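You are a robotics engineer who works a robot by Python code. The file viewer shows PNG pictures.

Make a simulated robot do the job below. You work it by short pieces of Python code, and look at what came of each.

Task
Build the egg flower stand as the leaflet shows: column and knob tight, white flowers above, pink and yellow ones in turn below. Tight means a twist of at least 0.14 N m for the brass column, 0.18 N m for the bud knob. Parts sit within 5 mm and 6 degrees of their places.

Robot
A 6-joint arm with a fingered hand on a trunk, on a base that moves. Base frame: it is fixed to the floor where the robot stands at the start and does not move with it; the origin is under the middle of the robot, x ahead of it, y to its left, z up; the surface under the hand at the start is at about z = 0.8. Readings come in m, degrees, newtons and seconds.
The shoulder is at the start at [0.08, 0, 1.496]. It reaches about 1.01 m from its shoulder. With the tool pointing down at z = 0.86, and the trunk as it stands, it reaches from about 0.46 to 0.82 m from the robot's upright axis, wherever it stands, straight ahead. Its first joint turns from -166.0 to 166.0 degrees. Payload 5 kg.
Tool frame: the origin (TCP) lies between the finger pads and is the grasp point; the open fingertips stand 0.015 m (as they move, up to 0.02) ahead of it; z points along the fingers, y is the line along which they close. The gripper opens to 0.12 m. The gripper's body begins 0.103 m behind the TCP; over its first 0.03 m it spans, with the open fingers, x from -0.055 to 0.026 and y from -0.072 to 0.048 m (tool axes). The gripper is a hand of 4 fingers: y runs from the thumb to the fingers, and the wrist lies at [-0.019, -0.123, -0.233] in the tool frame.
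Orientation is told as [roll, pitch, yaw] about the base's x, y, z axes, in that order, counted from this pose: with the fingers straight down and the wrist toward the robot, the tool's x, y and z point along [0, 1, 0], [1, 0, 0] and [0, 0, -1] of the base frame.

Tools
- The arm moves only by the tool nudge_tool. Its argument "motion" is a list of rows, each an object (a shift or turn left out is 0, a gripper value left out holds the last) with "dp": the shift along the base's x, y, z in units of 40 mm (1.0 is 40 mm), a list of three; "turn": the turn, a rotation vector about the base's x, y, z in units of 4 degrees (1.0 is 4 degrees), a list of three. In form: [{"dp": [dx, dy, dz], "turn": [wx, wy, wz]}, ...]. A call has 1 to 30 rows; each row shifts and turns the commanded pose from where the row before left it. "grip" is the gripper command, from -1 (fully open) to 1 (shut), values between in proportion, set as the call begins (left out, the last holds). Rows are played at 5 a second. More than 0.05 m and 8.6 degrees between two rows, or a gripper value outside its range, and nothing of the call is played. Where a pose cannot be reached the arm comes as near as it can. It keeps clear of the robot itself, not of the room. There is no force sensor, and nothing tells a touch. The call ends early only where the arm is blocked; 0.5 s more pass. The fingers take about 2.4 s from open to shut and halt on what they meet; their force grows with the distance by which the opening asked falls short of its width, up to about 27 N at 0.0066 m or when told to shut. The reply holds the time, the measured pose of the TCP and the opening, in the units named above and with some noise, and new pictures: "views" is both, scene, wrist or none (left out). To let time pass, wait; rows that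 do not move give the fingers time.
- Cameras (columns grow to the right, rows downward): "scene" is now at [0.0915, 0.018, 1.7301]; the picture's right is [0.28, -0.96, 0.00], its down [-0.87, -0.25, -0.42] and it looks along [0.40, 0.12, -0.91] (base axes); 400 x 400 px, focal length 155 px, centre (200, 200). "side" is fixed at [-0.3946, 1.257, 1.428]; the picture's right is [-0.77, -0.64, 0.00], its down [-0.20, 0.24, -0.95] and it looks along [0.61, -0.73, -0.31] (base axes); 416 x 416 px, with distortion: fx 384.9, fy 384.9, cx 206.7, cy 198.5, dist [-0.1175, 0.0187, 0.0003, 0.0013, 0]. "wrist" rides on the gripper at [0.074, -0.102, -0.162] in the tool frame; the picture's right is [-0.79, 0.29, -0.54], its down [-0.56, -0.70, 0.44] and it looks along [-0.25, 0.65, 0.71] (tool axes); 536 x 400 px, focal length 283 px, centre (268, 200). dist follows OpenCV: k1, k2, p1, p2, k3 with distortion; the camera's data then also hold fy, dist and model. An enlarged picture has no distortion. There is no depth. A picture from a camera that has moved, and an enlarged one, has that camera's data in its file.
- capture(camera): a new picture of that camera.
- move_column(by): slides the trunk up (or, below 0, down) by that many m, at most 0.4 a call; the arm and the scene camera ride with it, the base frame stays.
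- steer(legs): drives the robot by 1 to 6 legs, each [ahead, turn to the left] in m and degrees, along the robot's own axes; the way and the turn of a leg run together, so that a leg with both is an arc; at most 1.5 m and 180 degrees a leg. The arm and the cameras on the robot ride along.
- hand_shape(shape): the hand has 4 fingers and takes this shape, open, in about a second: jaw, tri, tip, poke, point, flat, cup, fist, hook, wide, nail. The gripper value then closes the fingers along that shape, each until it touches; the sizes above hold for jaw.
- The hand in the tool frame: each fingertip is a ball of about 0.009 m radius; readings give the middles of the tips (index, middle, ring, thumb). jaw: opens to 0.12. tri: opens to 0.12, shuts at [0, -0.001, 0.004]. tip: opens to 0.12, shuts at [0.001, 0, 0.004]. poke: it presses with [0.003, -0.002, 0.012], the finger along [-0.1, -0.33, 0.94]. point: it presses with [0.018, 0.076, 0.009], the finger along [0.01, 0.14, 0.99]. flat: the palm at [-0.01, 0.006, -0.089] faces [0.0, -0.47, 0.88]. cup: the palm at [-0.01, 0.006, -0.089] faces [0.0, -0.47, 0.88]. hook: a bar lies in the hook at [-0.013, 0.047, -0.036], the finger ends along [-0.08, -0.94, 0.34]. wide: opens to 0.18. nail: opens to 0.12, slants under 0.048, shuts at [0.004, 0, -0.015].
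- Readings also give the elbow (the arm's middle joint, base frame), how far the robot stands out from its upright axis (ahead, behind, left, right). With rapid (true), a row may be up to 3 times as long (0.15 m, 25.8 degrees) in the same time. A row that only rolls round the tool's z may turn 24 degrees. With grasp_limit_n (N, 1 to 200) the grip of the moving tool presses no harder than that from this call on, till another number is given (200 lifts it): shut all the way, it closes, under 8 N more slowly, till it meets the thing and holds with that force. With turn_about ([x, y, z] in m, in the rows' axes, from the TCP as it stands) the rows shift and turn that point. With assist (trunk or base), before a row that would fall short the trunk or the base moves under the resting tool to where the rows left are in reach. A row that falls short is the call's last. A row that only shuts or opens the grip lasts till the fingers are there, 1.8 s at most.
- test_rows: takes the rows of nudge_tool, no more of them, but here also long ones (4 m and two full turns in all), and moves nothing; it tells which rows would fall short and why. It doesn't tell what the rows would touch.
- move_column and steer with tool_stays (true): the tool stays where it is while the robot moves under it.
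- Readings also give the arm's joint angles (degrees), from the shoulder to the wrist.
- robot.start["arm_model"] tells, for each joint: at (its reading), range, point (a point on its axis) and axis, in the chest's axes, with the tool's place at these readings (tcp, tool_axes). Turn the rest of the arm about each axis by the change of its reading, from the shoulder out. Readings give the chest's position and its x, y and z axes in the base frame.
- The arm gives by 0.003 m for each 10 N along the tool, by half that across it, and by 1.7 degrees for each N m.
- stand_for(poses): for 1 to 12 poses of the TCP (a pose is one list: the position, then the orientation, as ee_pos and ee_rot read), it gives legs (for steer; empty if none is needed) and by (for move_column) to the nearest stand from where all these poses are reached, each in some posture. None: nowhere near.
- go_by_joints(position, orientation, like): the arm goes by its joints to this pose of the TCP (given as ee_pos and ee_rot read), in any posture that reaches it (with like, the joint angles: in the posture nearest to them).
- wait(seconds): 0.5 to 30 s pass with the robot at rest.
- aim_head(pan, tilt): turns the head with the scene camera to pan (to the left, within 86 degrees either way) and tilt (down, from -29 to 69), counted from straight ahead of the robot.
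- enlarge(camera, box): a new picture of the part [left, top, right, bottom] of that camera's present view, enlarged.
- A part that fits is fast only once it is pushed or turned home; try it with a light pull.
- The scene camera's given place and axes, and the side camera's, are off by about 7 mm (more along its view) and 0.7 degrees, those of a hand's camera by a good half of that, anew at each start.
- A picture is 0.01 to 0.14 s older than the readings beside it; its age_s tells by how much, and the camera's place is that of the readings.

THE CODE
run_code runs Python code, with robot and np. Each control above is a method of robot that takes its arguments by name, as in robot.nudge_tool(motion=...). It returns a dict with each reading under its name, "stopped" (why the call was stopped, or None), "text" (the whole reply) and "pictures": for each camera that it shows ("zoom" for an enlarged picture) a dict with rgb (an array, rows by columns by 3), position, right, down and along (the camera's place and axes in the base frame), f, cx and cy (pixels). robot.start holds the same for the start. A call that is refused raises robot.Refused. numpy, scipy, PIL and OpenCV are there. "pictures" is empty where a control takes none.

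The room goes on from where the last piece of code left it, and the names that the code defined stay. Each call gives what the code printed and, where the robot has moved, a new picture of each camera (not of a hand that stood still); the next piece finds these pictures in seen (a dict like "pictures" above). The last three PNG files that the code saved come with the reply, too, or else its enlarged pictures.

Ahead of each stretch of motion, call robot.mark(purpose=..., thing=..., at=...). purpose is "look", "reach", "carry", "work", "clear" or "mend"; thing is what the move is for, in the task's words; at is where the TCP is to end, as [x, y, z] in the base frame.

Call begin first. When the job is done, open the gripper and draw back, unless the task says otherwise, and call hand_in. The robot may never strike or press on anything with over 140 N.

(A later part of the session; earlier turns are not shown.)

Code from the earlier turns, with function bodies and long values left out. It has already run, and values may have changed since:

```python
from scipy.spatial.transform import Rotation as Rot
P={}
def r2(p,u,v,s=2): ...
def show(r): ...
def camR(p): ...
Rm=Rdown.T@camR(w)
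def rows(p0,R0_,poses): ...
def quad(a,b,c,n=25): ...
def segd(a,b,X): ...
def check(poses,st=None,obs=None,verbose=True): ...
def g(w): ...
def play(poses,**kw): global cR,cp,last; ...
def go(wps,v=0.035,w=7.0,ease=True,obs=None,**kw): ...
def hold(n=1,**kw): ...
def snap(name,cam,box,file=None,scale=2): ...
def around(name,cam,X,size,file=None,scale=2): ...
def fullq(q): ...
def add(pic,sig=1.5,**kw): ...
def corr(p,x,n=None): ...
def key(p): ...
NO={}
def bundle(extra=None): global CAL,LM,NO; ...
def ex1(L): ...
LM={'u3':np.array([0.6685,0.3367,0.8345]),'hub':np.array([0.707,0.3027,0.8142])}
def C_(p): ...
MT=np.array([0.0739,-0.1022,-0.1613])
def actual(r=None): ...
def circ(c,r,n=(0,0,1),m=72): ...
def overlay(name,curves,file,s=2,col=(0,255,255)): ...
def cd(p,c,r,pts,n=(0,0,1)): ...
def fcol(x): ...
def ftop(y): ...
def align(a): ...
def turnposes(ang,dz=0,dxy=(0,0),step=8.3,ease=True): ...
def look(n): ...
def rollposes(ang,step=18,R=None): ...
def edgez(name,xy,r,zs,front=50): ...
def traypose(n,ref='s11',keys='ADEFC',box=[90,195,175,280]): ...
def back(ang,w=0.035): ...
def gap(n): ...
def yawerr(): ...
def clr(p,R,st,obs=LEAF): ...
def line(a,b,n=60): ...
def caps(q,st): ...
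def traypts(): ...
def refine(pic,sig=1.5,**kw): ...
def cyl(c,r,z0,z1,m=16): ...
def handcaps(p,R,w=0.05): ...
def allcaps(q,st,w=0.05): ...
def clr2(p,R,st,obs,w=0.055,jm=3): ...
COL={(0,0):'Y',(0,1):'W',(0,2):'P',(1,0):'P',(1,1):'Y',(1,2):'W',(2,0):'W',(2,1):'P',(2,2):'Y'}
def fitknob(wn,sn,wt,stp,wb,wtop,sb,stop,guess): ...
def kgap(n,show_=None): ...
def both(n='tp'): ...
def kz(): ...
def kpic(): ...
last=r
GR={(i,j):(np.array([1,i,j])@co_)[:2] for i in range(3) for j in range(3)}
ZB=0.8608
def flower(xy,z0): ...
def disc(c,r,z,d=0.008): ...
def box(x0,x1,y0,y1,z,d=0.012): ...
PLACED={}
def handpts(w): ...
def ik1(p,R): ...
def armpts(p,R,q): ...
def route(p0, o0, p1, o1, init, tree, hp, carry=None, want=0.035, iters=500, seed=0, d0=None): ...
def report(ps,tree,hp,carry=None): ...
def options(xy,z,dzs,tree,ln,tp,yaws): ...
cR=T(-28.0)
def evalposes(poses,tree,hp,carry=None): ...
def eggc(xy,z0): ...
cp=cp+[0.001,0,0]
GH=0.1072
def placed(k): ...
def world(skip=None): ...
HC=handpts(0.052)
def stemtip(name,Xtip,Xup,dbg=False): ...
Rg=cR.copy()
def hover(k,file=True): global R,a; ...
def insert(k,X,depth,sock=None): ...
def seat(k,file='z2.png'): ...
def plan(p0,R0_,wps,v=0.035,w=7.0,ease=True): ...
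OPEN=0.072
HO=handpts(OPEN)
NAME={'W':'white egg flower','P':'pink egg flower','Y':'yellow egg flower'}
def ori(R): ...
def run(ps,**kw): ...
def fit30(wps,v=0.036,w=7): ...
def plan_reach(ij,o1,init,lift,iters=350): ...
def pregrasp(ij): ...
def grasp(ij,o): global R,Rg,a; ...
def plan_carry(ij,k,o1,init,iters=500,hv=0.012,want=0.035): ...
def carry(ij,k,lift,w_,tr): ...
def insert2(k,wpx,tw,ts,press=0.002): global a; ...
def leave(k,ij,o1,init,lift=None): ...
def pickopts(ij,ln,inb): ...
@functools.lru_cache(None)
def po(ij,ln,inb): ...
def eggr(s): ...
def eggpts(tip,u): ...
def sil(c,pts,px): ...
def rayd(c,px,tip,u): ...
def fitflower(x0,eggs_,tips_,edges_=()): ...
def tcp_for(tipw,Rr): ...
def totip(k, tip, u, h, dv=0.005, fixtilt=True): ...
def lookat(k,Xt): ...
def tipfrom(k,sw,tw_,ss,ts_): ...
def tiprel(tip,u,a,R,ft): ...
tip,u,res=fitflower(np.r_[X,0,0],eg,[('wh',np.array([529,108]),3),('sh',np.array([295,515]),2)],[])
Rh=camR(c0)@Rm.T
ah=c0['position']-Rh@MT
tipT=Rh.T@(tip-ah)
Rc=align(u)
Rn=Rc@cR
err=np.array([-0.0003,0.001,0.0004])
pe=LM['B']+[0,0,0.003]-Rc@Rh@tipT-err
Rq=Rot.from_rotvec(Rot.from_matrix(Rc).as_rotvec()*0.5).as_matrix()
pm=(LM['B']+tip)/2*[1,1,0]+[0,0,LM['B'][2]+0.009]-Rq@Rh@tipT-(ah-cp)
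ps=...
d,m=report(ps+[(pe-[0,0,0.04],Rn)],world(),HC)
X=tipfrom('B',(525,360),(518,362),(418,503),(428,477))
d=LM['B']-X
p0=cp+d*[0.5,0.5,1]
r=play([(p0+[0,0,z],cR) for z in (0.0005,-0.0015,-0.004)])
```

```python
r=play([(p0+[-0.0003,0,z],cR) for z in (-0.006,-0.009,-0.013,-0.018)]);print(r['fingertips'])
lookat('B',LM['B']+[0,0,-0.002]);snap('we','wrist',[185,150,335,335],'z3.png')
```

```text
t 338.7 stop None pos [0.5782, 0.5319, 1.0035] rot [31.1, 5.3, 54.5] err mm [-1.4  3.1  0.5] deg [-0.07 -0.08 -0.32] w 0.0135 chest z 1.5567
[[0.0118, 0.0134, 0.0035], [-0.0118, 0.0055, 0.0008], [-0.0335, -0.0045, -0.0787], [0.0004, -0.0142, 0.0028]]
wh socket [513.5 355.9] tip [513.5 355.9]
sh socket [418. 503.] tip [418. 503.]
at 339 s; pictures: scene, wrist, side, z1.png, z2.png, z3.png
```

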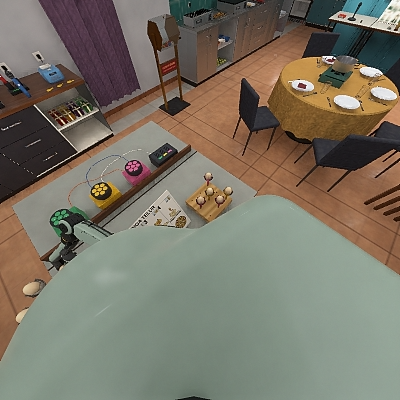

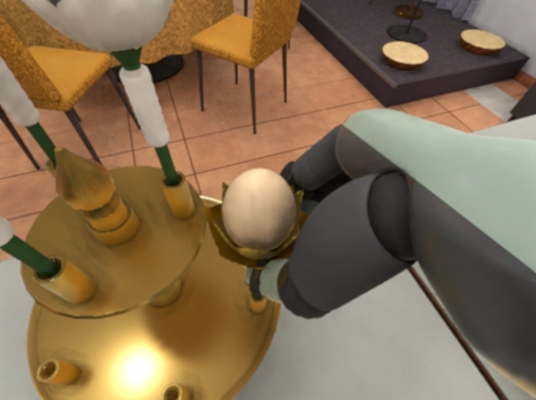

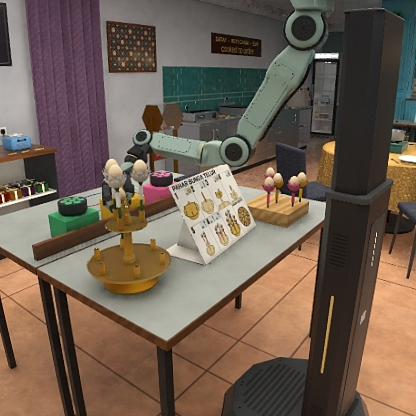

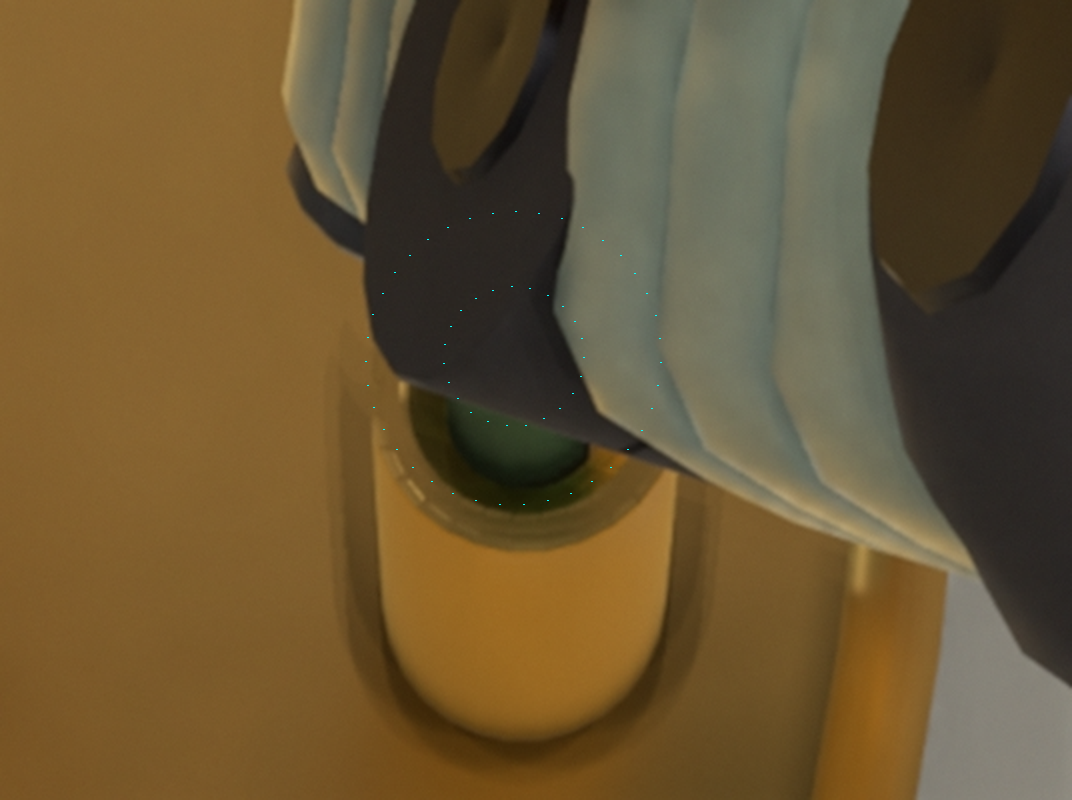

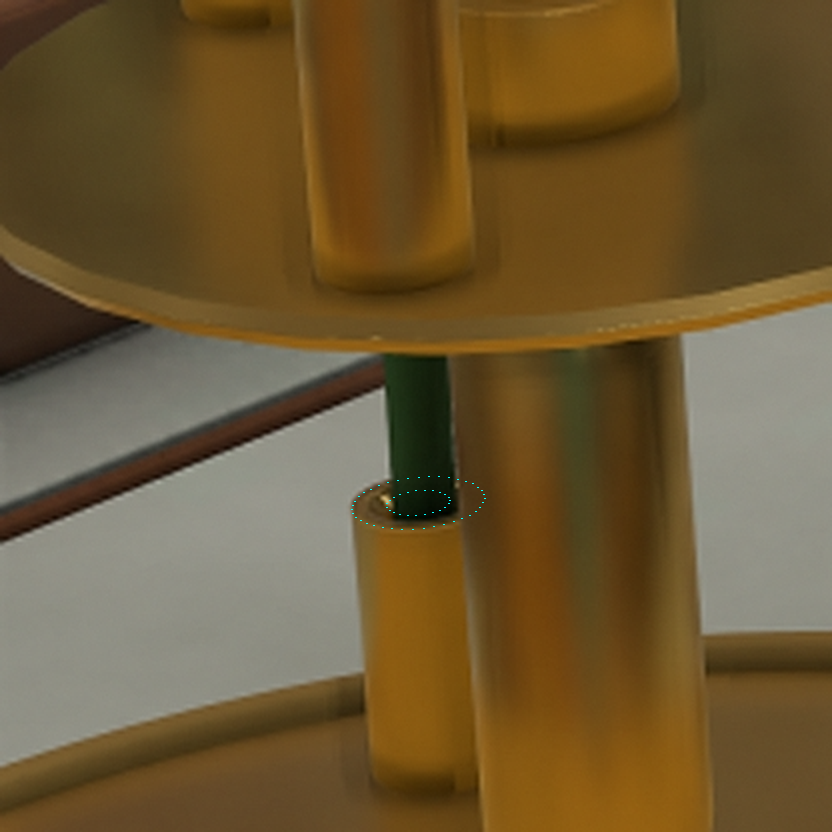

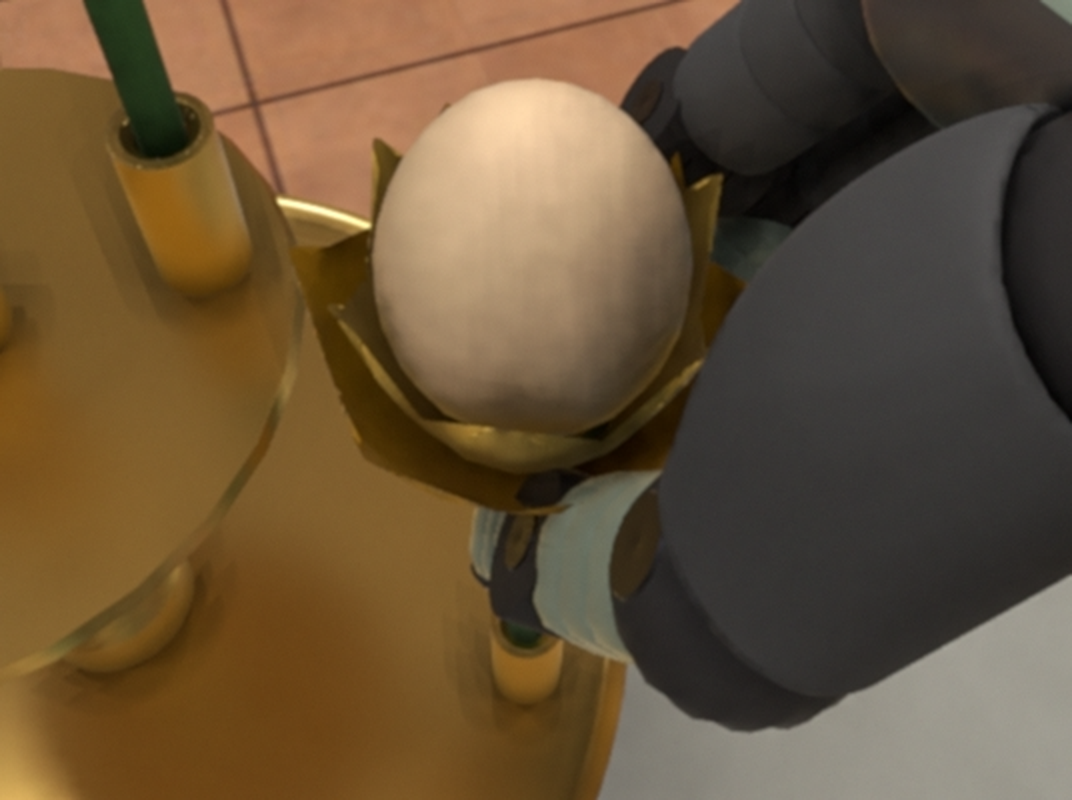

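```python
r=play([(p0+[-0.0003,0,z],cR) for z in (-0.024,-0.031,-0.036,-0.0395)]);print(r['fingertips'])
snap('we','wrist',[185,150,335,335],'z3.png');around('se','side',LM['B']+[0,0,0.08],80,'z2.png')
```

```text
t 339.9 stop None pos [0.5792, 0.5299, 0.9814] rot [31.0, 5.1, 54.5] err mm [-0.4  1.1 -0.1] deg [ 0.03 -0.28 -0.32] w 0.0132 chest z 1.5579
[[0.0115, 0.0119, 0.0044], [-0.0118, 0.0055, 0.0008], [-0.0335, -0.0045, -0.0787], [0.0004, -0.0142, 0.0028]]
at 340 s; pictures: scene, wrist, side, z3.png, z2.png
```

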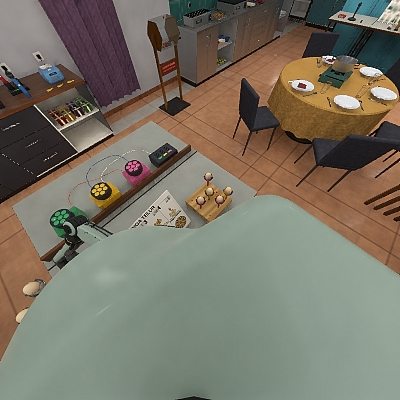

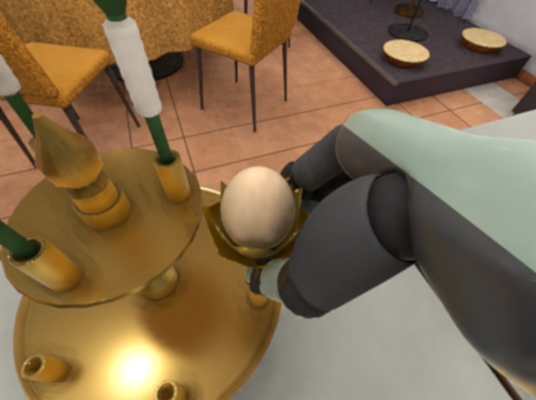

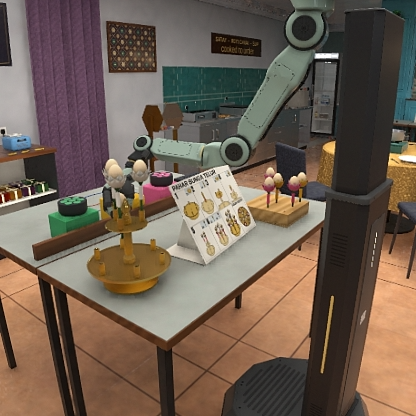

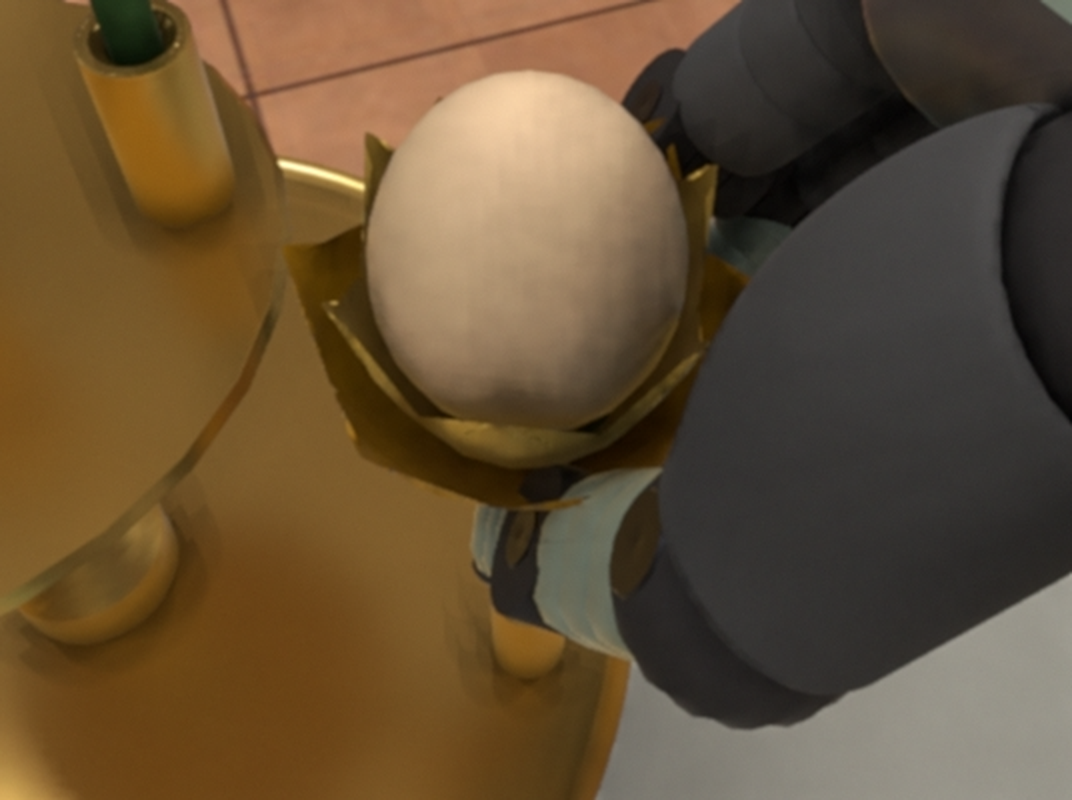

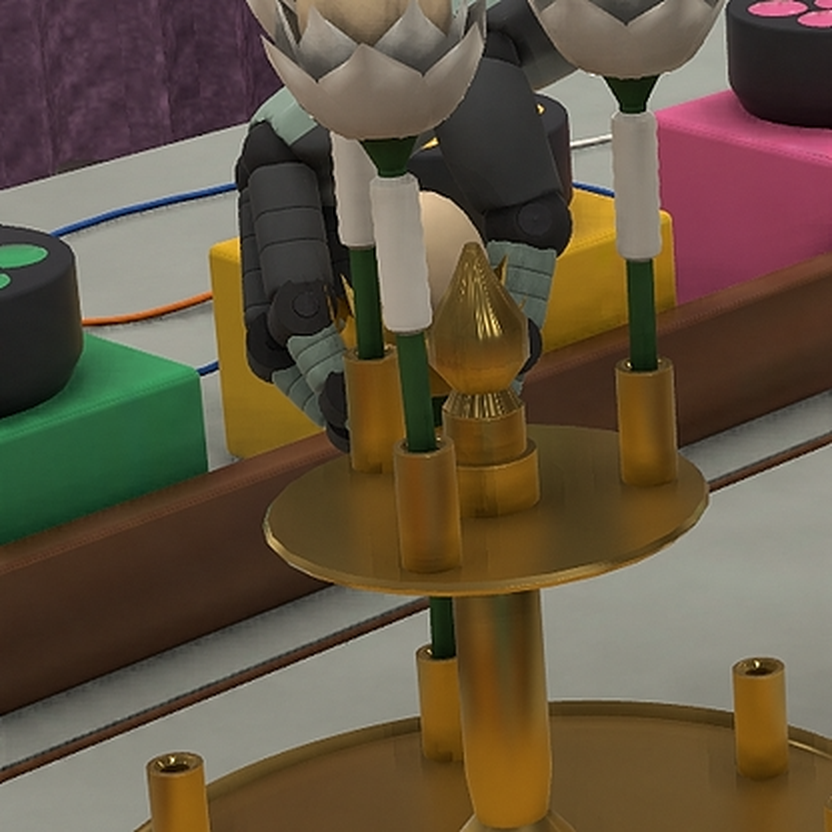

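```python
PLACED['B']='Y'
tr=world();out=np.r_[LM['B'][:2]-[0.4788,0.5852],0];out/=np.linalg.norm(out)
for dxy,dz in [(0.05,0.03),(0.05,0.06),(0.03,0.06),(0.0,0.09)]:
    ps=[(cp+s*(dxy*out+[0,0,dz]),cR) for s in np.linspace(0,1,7)];print(dxy,dz);report(ps,tr,HO)
lift=[(cp+0.022*out+[0,0,0.014],cR),(cp+0.05*out+[0,0,0.04],cR)]
o1=(0,20,0)
ps,d,m=plan_reach((0,2),o1,[[0.64,0.36,1.09,40],[0.66,0.05,1.14,10],[0.6,-0.18,1.10,0]],lift,iters=500)
```

```text
0.05 0.03
rows 7 min clear 0.011 t3 at 0 joint margin 30.0 at 6 
  [10 15 18 20 22 25 29]
0.05 0.06
rows 7 min clear 0.011 t3 at 0 joint margin 26.2 at 6 
  [10 14 14 13 14 17 24]
0.03 0.06
rows 7 min clear 0.007 i1 at 5 joint margin 26.0 at 6 
  [10 12 12  9  7  6 11]
0.0 0.09
rows 7 min clear 0.001 i1 at 3 joint margin 22.3 at 6 
  [10 10  6  0  1  5 14]
[[ 0.6606  0.2666  1.0533 25.6543]
 [ 0.6738  0.0387  1.0808 25.1895]
 [ 0.605  -0.1525  1.0897 12.4444]]
rows 26 min clear 0.018 t2 at 0 joint margin 18.9 at 13 
  [ 18  23  39  64  94  90  85  81  77  75  73  70  66  62  56  42  40  58  87 100 100  96  66  42  34  31]
at 340 s; pictures: none, as the robot has not moved
```

```python
def leave2(k,ij,ps,lift):
    robot.mark(purpose='clear',thing=NAME[PLACED[k]],at=[float(x) for x in lift[-1][0]])
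    r=hold(1,grip=g(OPEN));assert r['gripper_width']>0.066
    robot.mark(purpose='reach',thing=NAME[COL[ij]],at=[float(GR[ij][0]),float(GR[ij][1]),ZB+GH])
    r=run(ps);pregrasp(ij);around('sd','side',np.r_[0.4788,0.5852,1.0],150,'z2.png')
leave2('B',(0,2),ps,lift)
```

```text
t 341.8 stop None pos [0.5787, 0.5283, 0.9815] rot [30.8, 5.3, 54.5] err mm [-0.9 -0.5  0. ] deg [-0.25 -0.32 -0.3 ] w 0.0722 chest z 1.5578
t 347.5 stop None pos [0.5143, -0.3204, 1.0307] rot [-20.0, 0.1, -0.3] err mm [-1.1  1.1  0.7] deg [ 0.   0.1 -0.3] w 0.0725 chest z 1.5578
tcp-cmd [-1.   0.4  0.9]
at 348 s; pictures: scene, wrist, side, z1.png, z2.png
```

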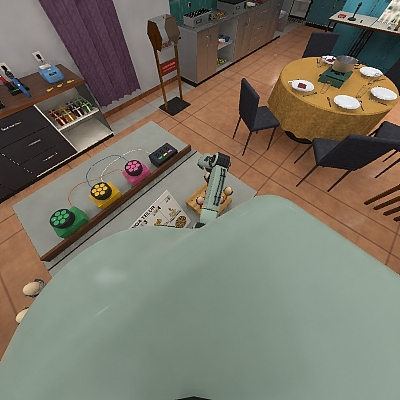

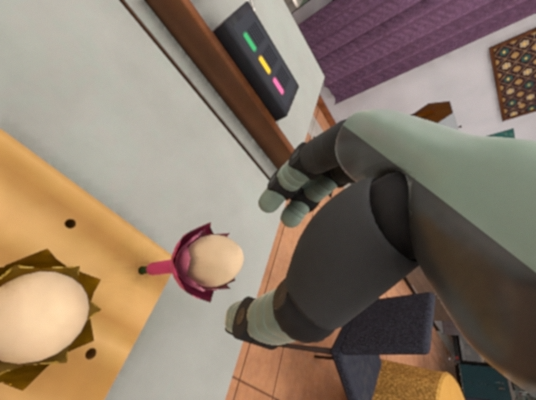

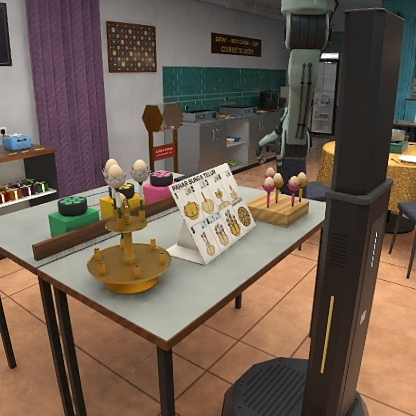

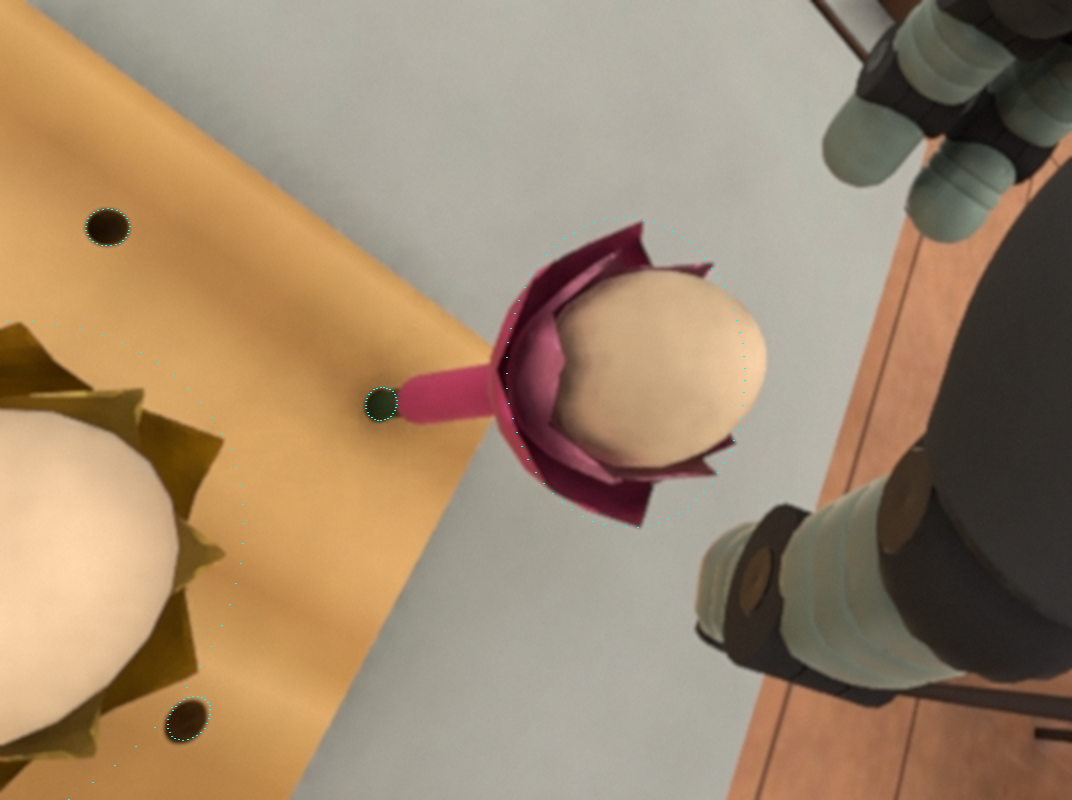

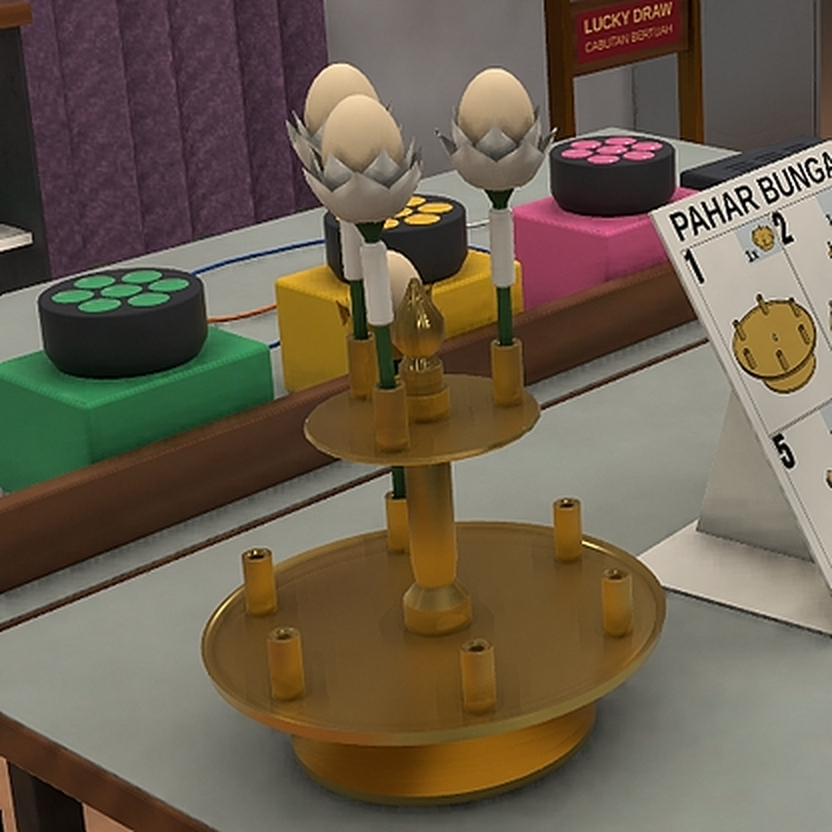

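```python
grasp((0,2),o1)
```

```text
n 5 clear (np.float64(0.188), 4, 'cam') margin 44.3 last q [ 59.  21.  75.  25. -63. -70.]
t 349.0 stop None pos [0.5135, -0.319, 0.9684] rot [-20.1, 0.1, -0.2] err mm [-1.9  1.1  0.6] deg [-0.1  0.1 -0.2] w 0.0725 chest z 1.5578
t 350.3 stop None pos [0.5136, -0.3191, 0.968] rot [-20.1, 0.0, -0.2] err mm [-1.8  1.   0.2] deg [-0.1  0.  -0.2] w 0.0524 chest z 1.5578
t 351.2 stop None pos [0.5135, -0.3191, 0.9679] rot [-20.1, 0.0, -0.2] err mm [-1.9  1.   0.1] deg [-0.1  0.  -0.2] w 0.05 chest z 1.5578
tcp-cmd [-1.9  0.7 -0.2] [[0.0103, 0.0316, 0.0046], [-0.0106, 0.035, 0.0039], [-0.0329, -0.0067, -0.0749], [0.0005, -0.0366, 0.0026]]
at 351 s; pictures: scene, wrist, side, z1.png
```

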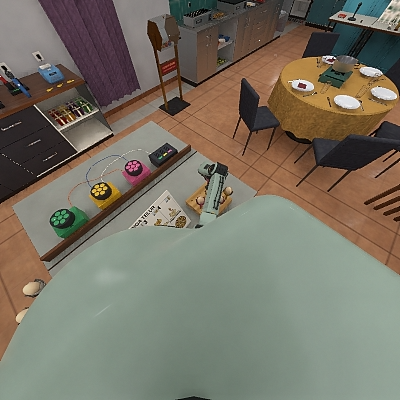

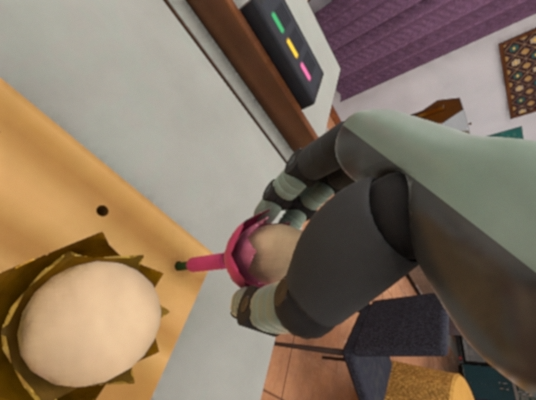

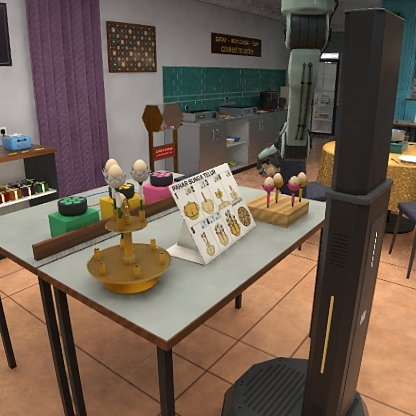

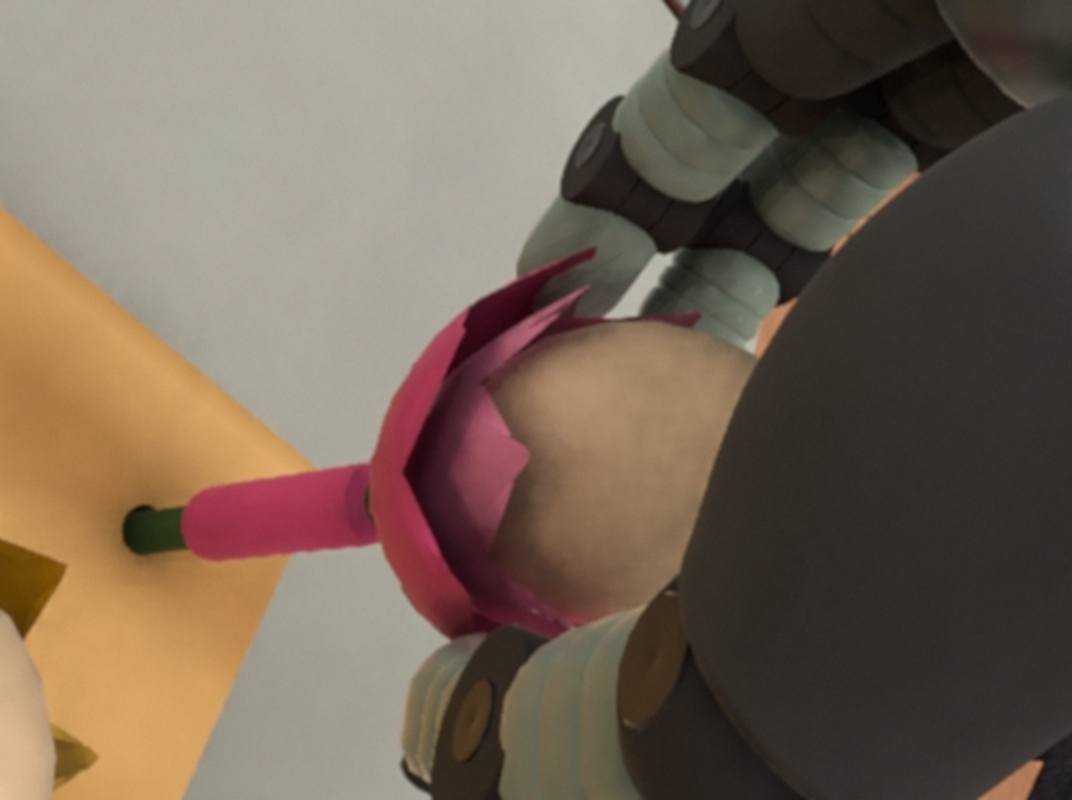

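```python
lift,w_,tr=plan_carry((0,2),'A',(-18,20,0),[[0.59,-0.22,1.10,0],[0.65,0.0,1.14,-5],[0.68,0.35,1.13,-12],[0.665,0.58,1.11,-16]],iters=800,want=0.045,hv=0.011)
ps=plan(lift[-1][0],lift[-1][1],w_,0.042,7);report(ps,tr,HC,Rg);print(np.array([p for p,_ in ps])[-8:])
```

```text
[[  0.5472  -0.2487   1.0602  -4.1414]
 [  0.6434   0.0046   1.1286  -5.1723]
 [  0.6905   0.4395   1.1079  -5.1539]
 [  0.6699   0.5547   1.097  -16.3819]]
rows 27 min clear 0.009 flower at 26 joint margin 12.0 at 26 
  [ 16  29  42  60  79  61  45  47  57  65  77  87  96 100 100 100 100  85  64  52  56  45  46  35  33   9   8]
[[0.6904 0.4471 1.1074]
 [0.6863 0.4883 1.1042]
 [0.6778 0.5288 1.1002]
 [0.6641 0.5675 1.0951]
 [0.6383 0.5994 1.0896]
 [0.6055 0.6241 1.084 ]
 [0.5804 0.6383 1.08  ]
 [0.5693 0.6436 1.0783]]
at 351 s; pictures: none, as the robot has not moved
```

```python
X,tw,ts=carry((0,2),'A',lift,w_,tr);print(tw,ts,last['fingertips'])
```

```text
t 352.6 stop None pos [0.5141, -0.3198, 1.0346] rot [-20.1, 0.0, -0.1] err mm [-1.3  0.3  0.8] deg [-0.1  0.  -0.1] w 0.05 chest z 1.5578
tip off mm [ 4.6 -8.7  0. ]
rows 30 min clear 0.009 flower at 29 joint margin 12.0 at 29 
  [ 15  27  38  53  70  76  54  44  48  57  64  75  84  92 100 100 100 100 100  86  67  53  58  48  45  42  33  29   9   8]
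t 358.9 stop None pos [0.5678, 0.6451, 1.08] rot [-19.9, 0.0, -18.0] err mm [-1.5  1.5  1.7] deg [ 0.1  -0.03 -0.  ] w 0.0499 chest z 1.5578
t 359.2 stop None pos [0.5679, 0.645, 1.08] rot [-19.9, 0.2, -18.1] err mm [-1.4  1.4  1.7] deg [ 0.16  0.16 -0.1 ] w 0.0499 chest z 1.5578
tip-socket mm [-4.5 -2.7 16.2] [0.0002, 0.0002] tip-tcp [  -2.8   -5.3 -156.3] tcp-cmd [-2.1  1.3  1.6]
socket px [444.1 360.8] [426.3 542.2]
[547.449  402.1047] [447.6375 457.7302] [[0.0105, 0.0306, 0.0054], [-0.0111, 0.0338, 0.0038], [-0.0328, -0.0053, -0.0781], [0.0005, -0.0366, 0.0026]]
at 359 s; pictures: scene, wrist, side, z3.png, z1.png, z2.png
```

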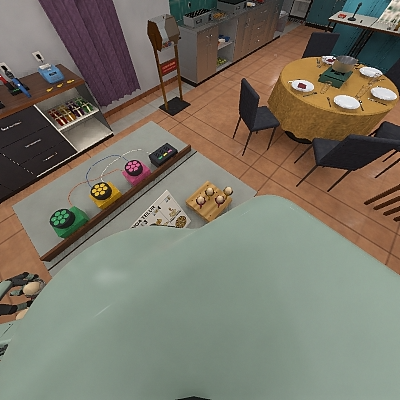

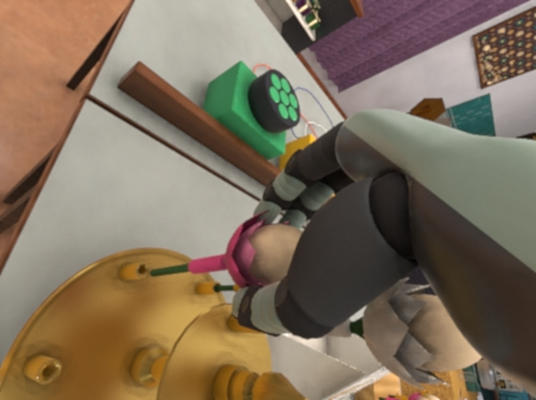

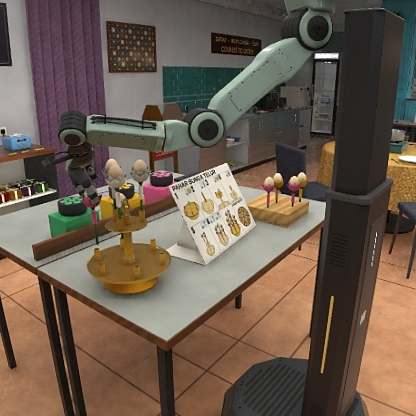

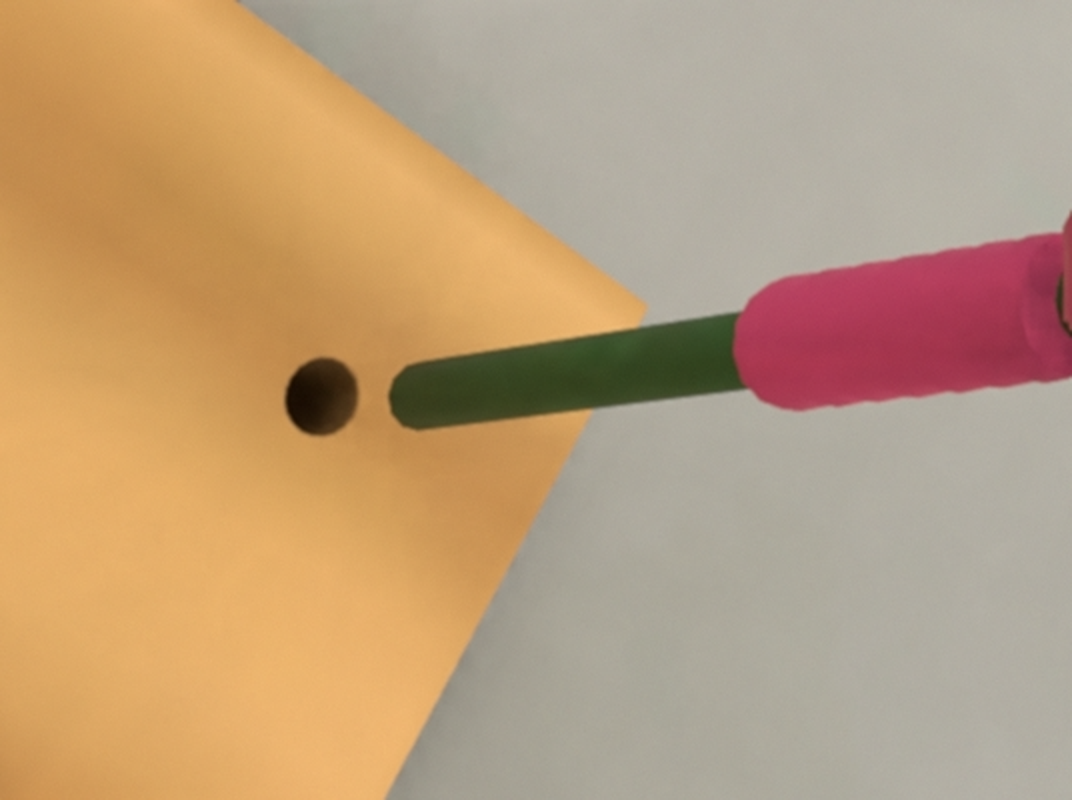

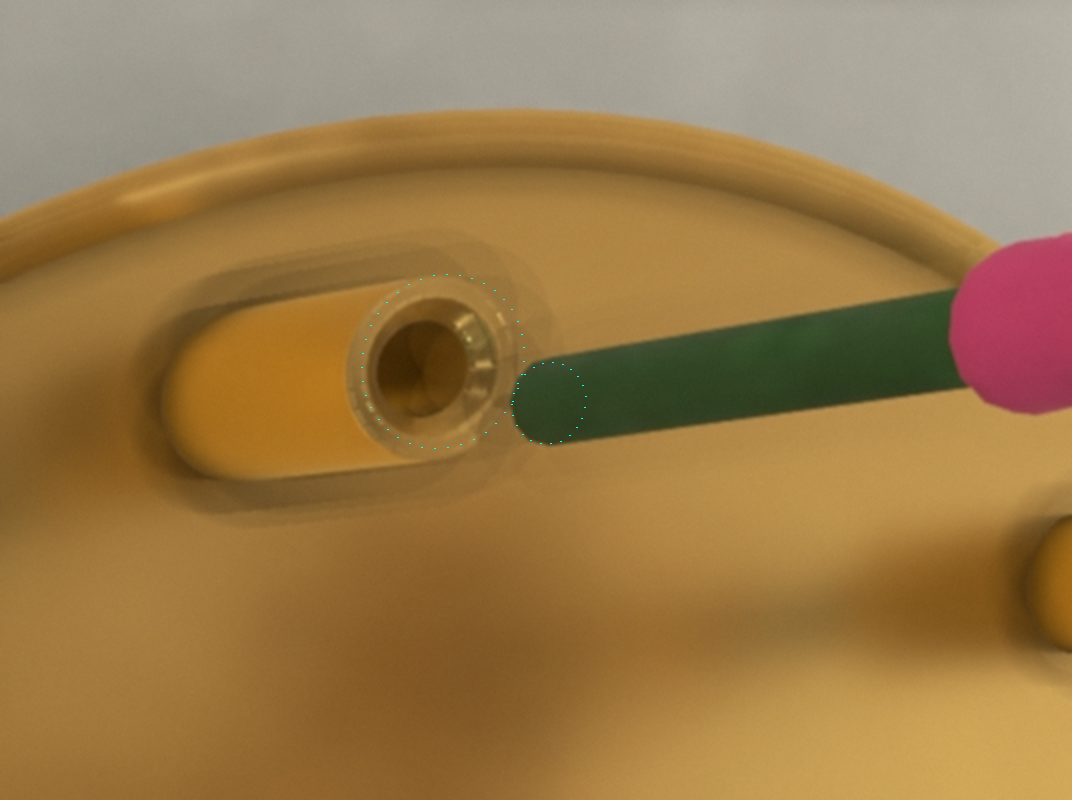

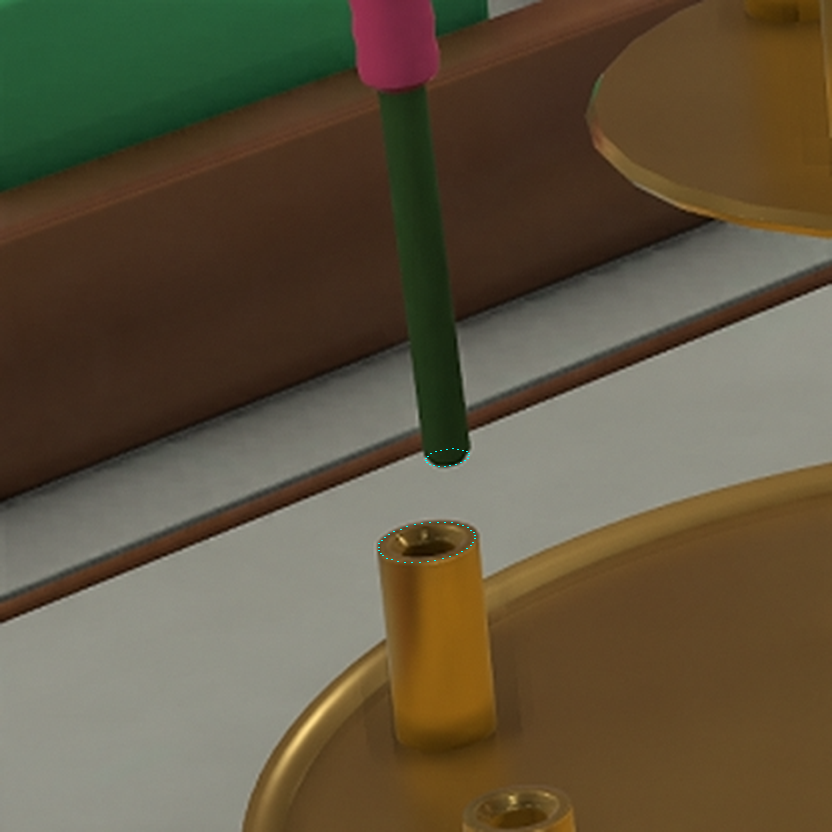

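```python
def px0(nm,u,v):
    p=P[nm];o,d=r2(p,u,v);return d
def headaxis(X):
    n=NO.get(key(P['wh']),np.zeros(6));c0=corr(P['wh'],n);Rh=camR(c0)@Rm.T;ah=c0['position']-Rh@MT
    ft=np.array(last['fingertips']);gc=np.array([0,((ft[0,1]+ft[1,1])/2+1.7e-3+ft[3,1])/2,0.004])
    u=ah+Rh@gc-X;L=np.linalg.norm(u);u/=L
    print('tip in tool',(Rh.T@(X-ah)*1000).round(1),'grip along',round(L*1000,1),'tilt',np.degrees(u[:2]).round(2),'tcp(pic)-cmd',((ah-cp)*1000).round(1))
    return u,ah,Rh
def stage1(k,X,h=0.0025,u=None):
    u_,ah,Rh=headaxis(X);u=u_ if u is None else u;Rc=align(u)
    e=np.array([-0.0004,0.001,0.0003])*0.5+np.clip(ah-cp,-0.002,0.002)*0.5
    pe=LM[k]+[0,0,h]-Rc@(X-ah)-e
    ps=plan(cp,cR,[(pe+[0,0,0.002],Rc@cR)],0.005,1.5,False)+[(pe,Rc@cR)]
    r=play(ps);print(r['fingertips']);lookat(k,LM[k]+[0,0,h])
X=tipfrom('A',(432,369),(552,401),(429,543),(446,450))
for nm,q_ in (('wl',(420,397)),('wh',(552,401))):
    p=C_(nm);d=r2(p,*q_)[1];print(nm,(camR(p)@Rm.T).T@d)
stage1('A',X)
```

```text
refine [ 0.0006 -0.0004  0.0004  0.0389  0.0573  0.0028] [ 0.1 -0. ]
refine [ 0.     -0.0001  0.      0.0192  0.0035  0.0051] [ 0. -0.]
tip-socket [-3.47 -2.99 15.22] [0.0001, 0.0001]
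wl [-0.0623  0.3234  0.9443]
wh [-0.0686  0.3218  0.9445]
tip in tool [ 49.2  -0.3 150.1] grip along 154.1 tilt [0.07 1.46] tcp(pic)-cmd [-2.   0.5  2.1]
t 360.3 stop None pos [0.5709, 0.6436, 1.0667] rot [-19.2, 0.1, -18.1] err mm [-0.8  1.2  0.1] deg [-0.67 -0.08 -0.1 ] w 0.0499 chest z 1.5578
[[0.0105, 0.0306, 0.0054], [-0.0111, 0.0338, 0.0038], [-0.0328, -0.0053, -0.0781], [0.0005, -0.0366, 0.0026]]
wh socket [455.4 325.6] tip [496.6 319.6]
sh socket [432.8 523.5] tip [429.3 488.6]
at 360 s; pictures: scene, wrist, side, z1.png, z2.png
```

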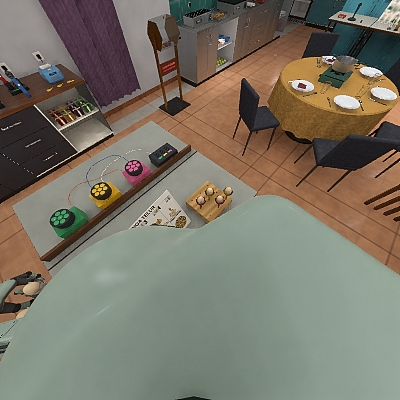

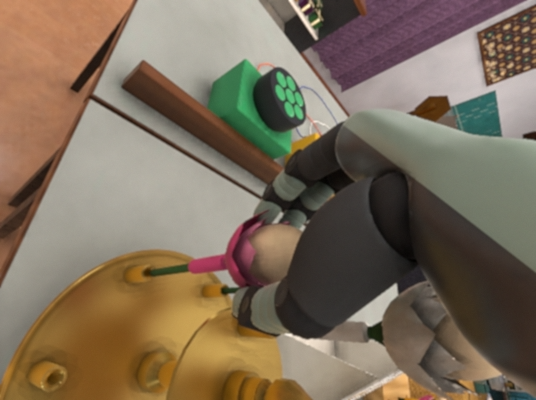

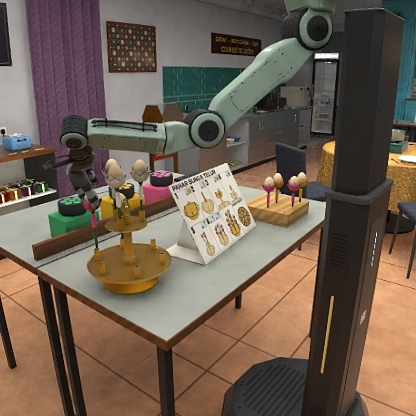

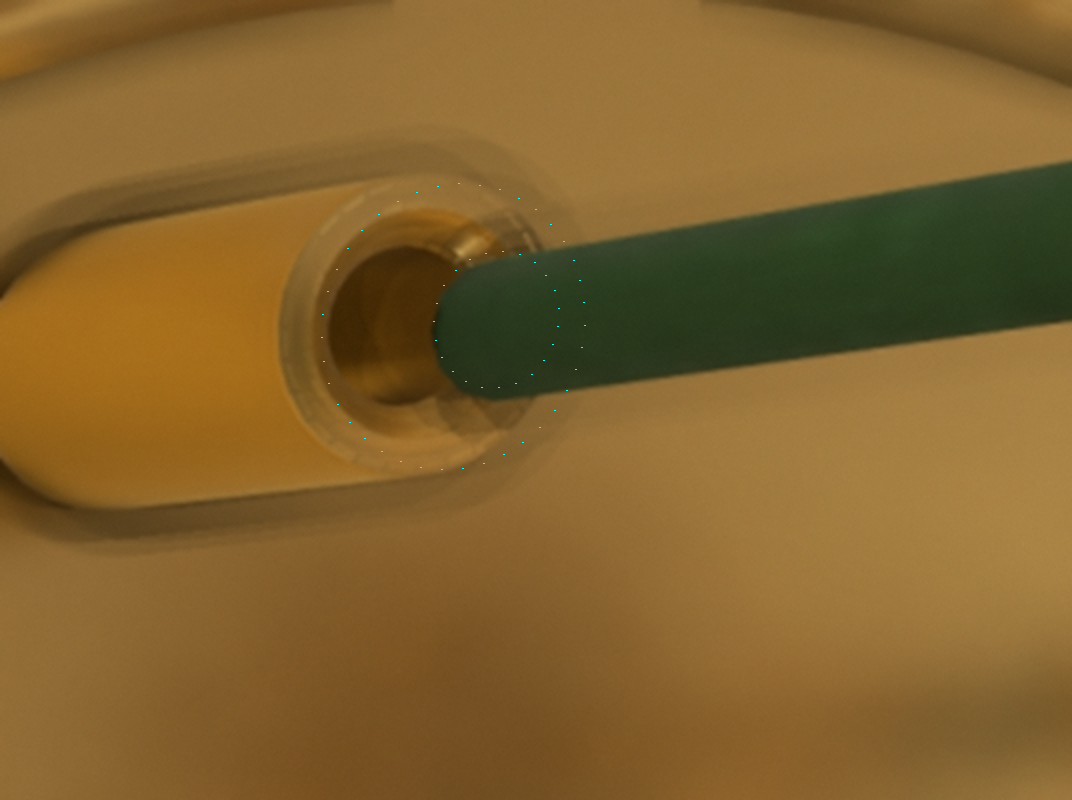

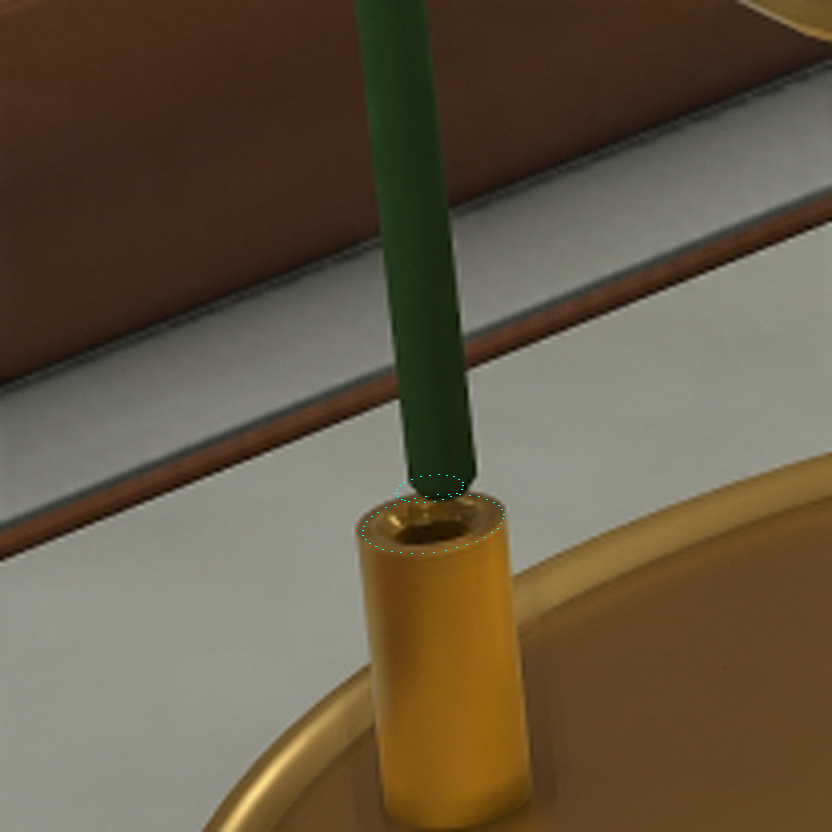

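```python
X=tipfrom('A',(417,325),(500,331),(433,524),(442,478));headaxis(X)
d=LM['A']-X;p0=cp+d*[0.9,0.9,1]
r=play([(p0+[0,0,z],cR) for z in (0.002,0.0005,-0.001)]);print(r['fingertips'])
lookat('A',LM['A']+[0,0,-0.001])
```

```text
refine [ 0.0013  0.0002  0.0005 -0.0015  0.1112 -0.0296] [0.1 0. ]
refine [ 0.     -0.0001  0.      0.0211  0.0025  0.0058] [ 0. -0.]
tip-socket [-0.14 -1.95  3.06] [0.0002, 0.0002]
tip in tool [ 49.1  -0.5 149.6] grip along 153.6 tilt [0.06 0.6 ] tcp(pic)-cmd [-1.2  0.5  1.2]
t 361.2 stop None pos [0.5719, 0.6452, 1.0629] rot [-19.0, 0.2, -18.1] err mm [0.  1.1 0.4] deg [-0.45 -0.05 -0.1 ] w 0.0499 chest z 1.5578
[[0.0105, 0.0306, 0.0054], [-0.0111, 0.0338, 0.0038], [-0.0328, -0.0053, -0.0781], [0.0005, -0.0366, 0.0026]]
wh socket [463.  330.2] tip [472.2 328.9]
sh socket [433. 524.] tip [432.2 516.2]
at 361 s; pictures: scene, wrist, side, z1.png, z2.png
```

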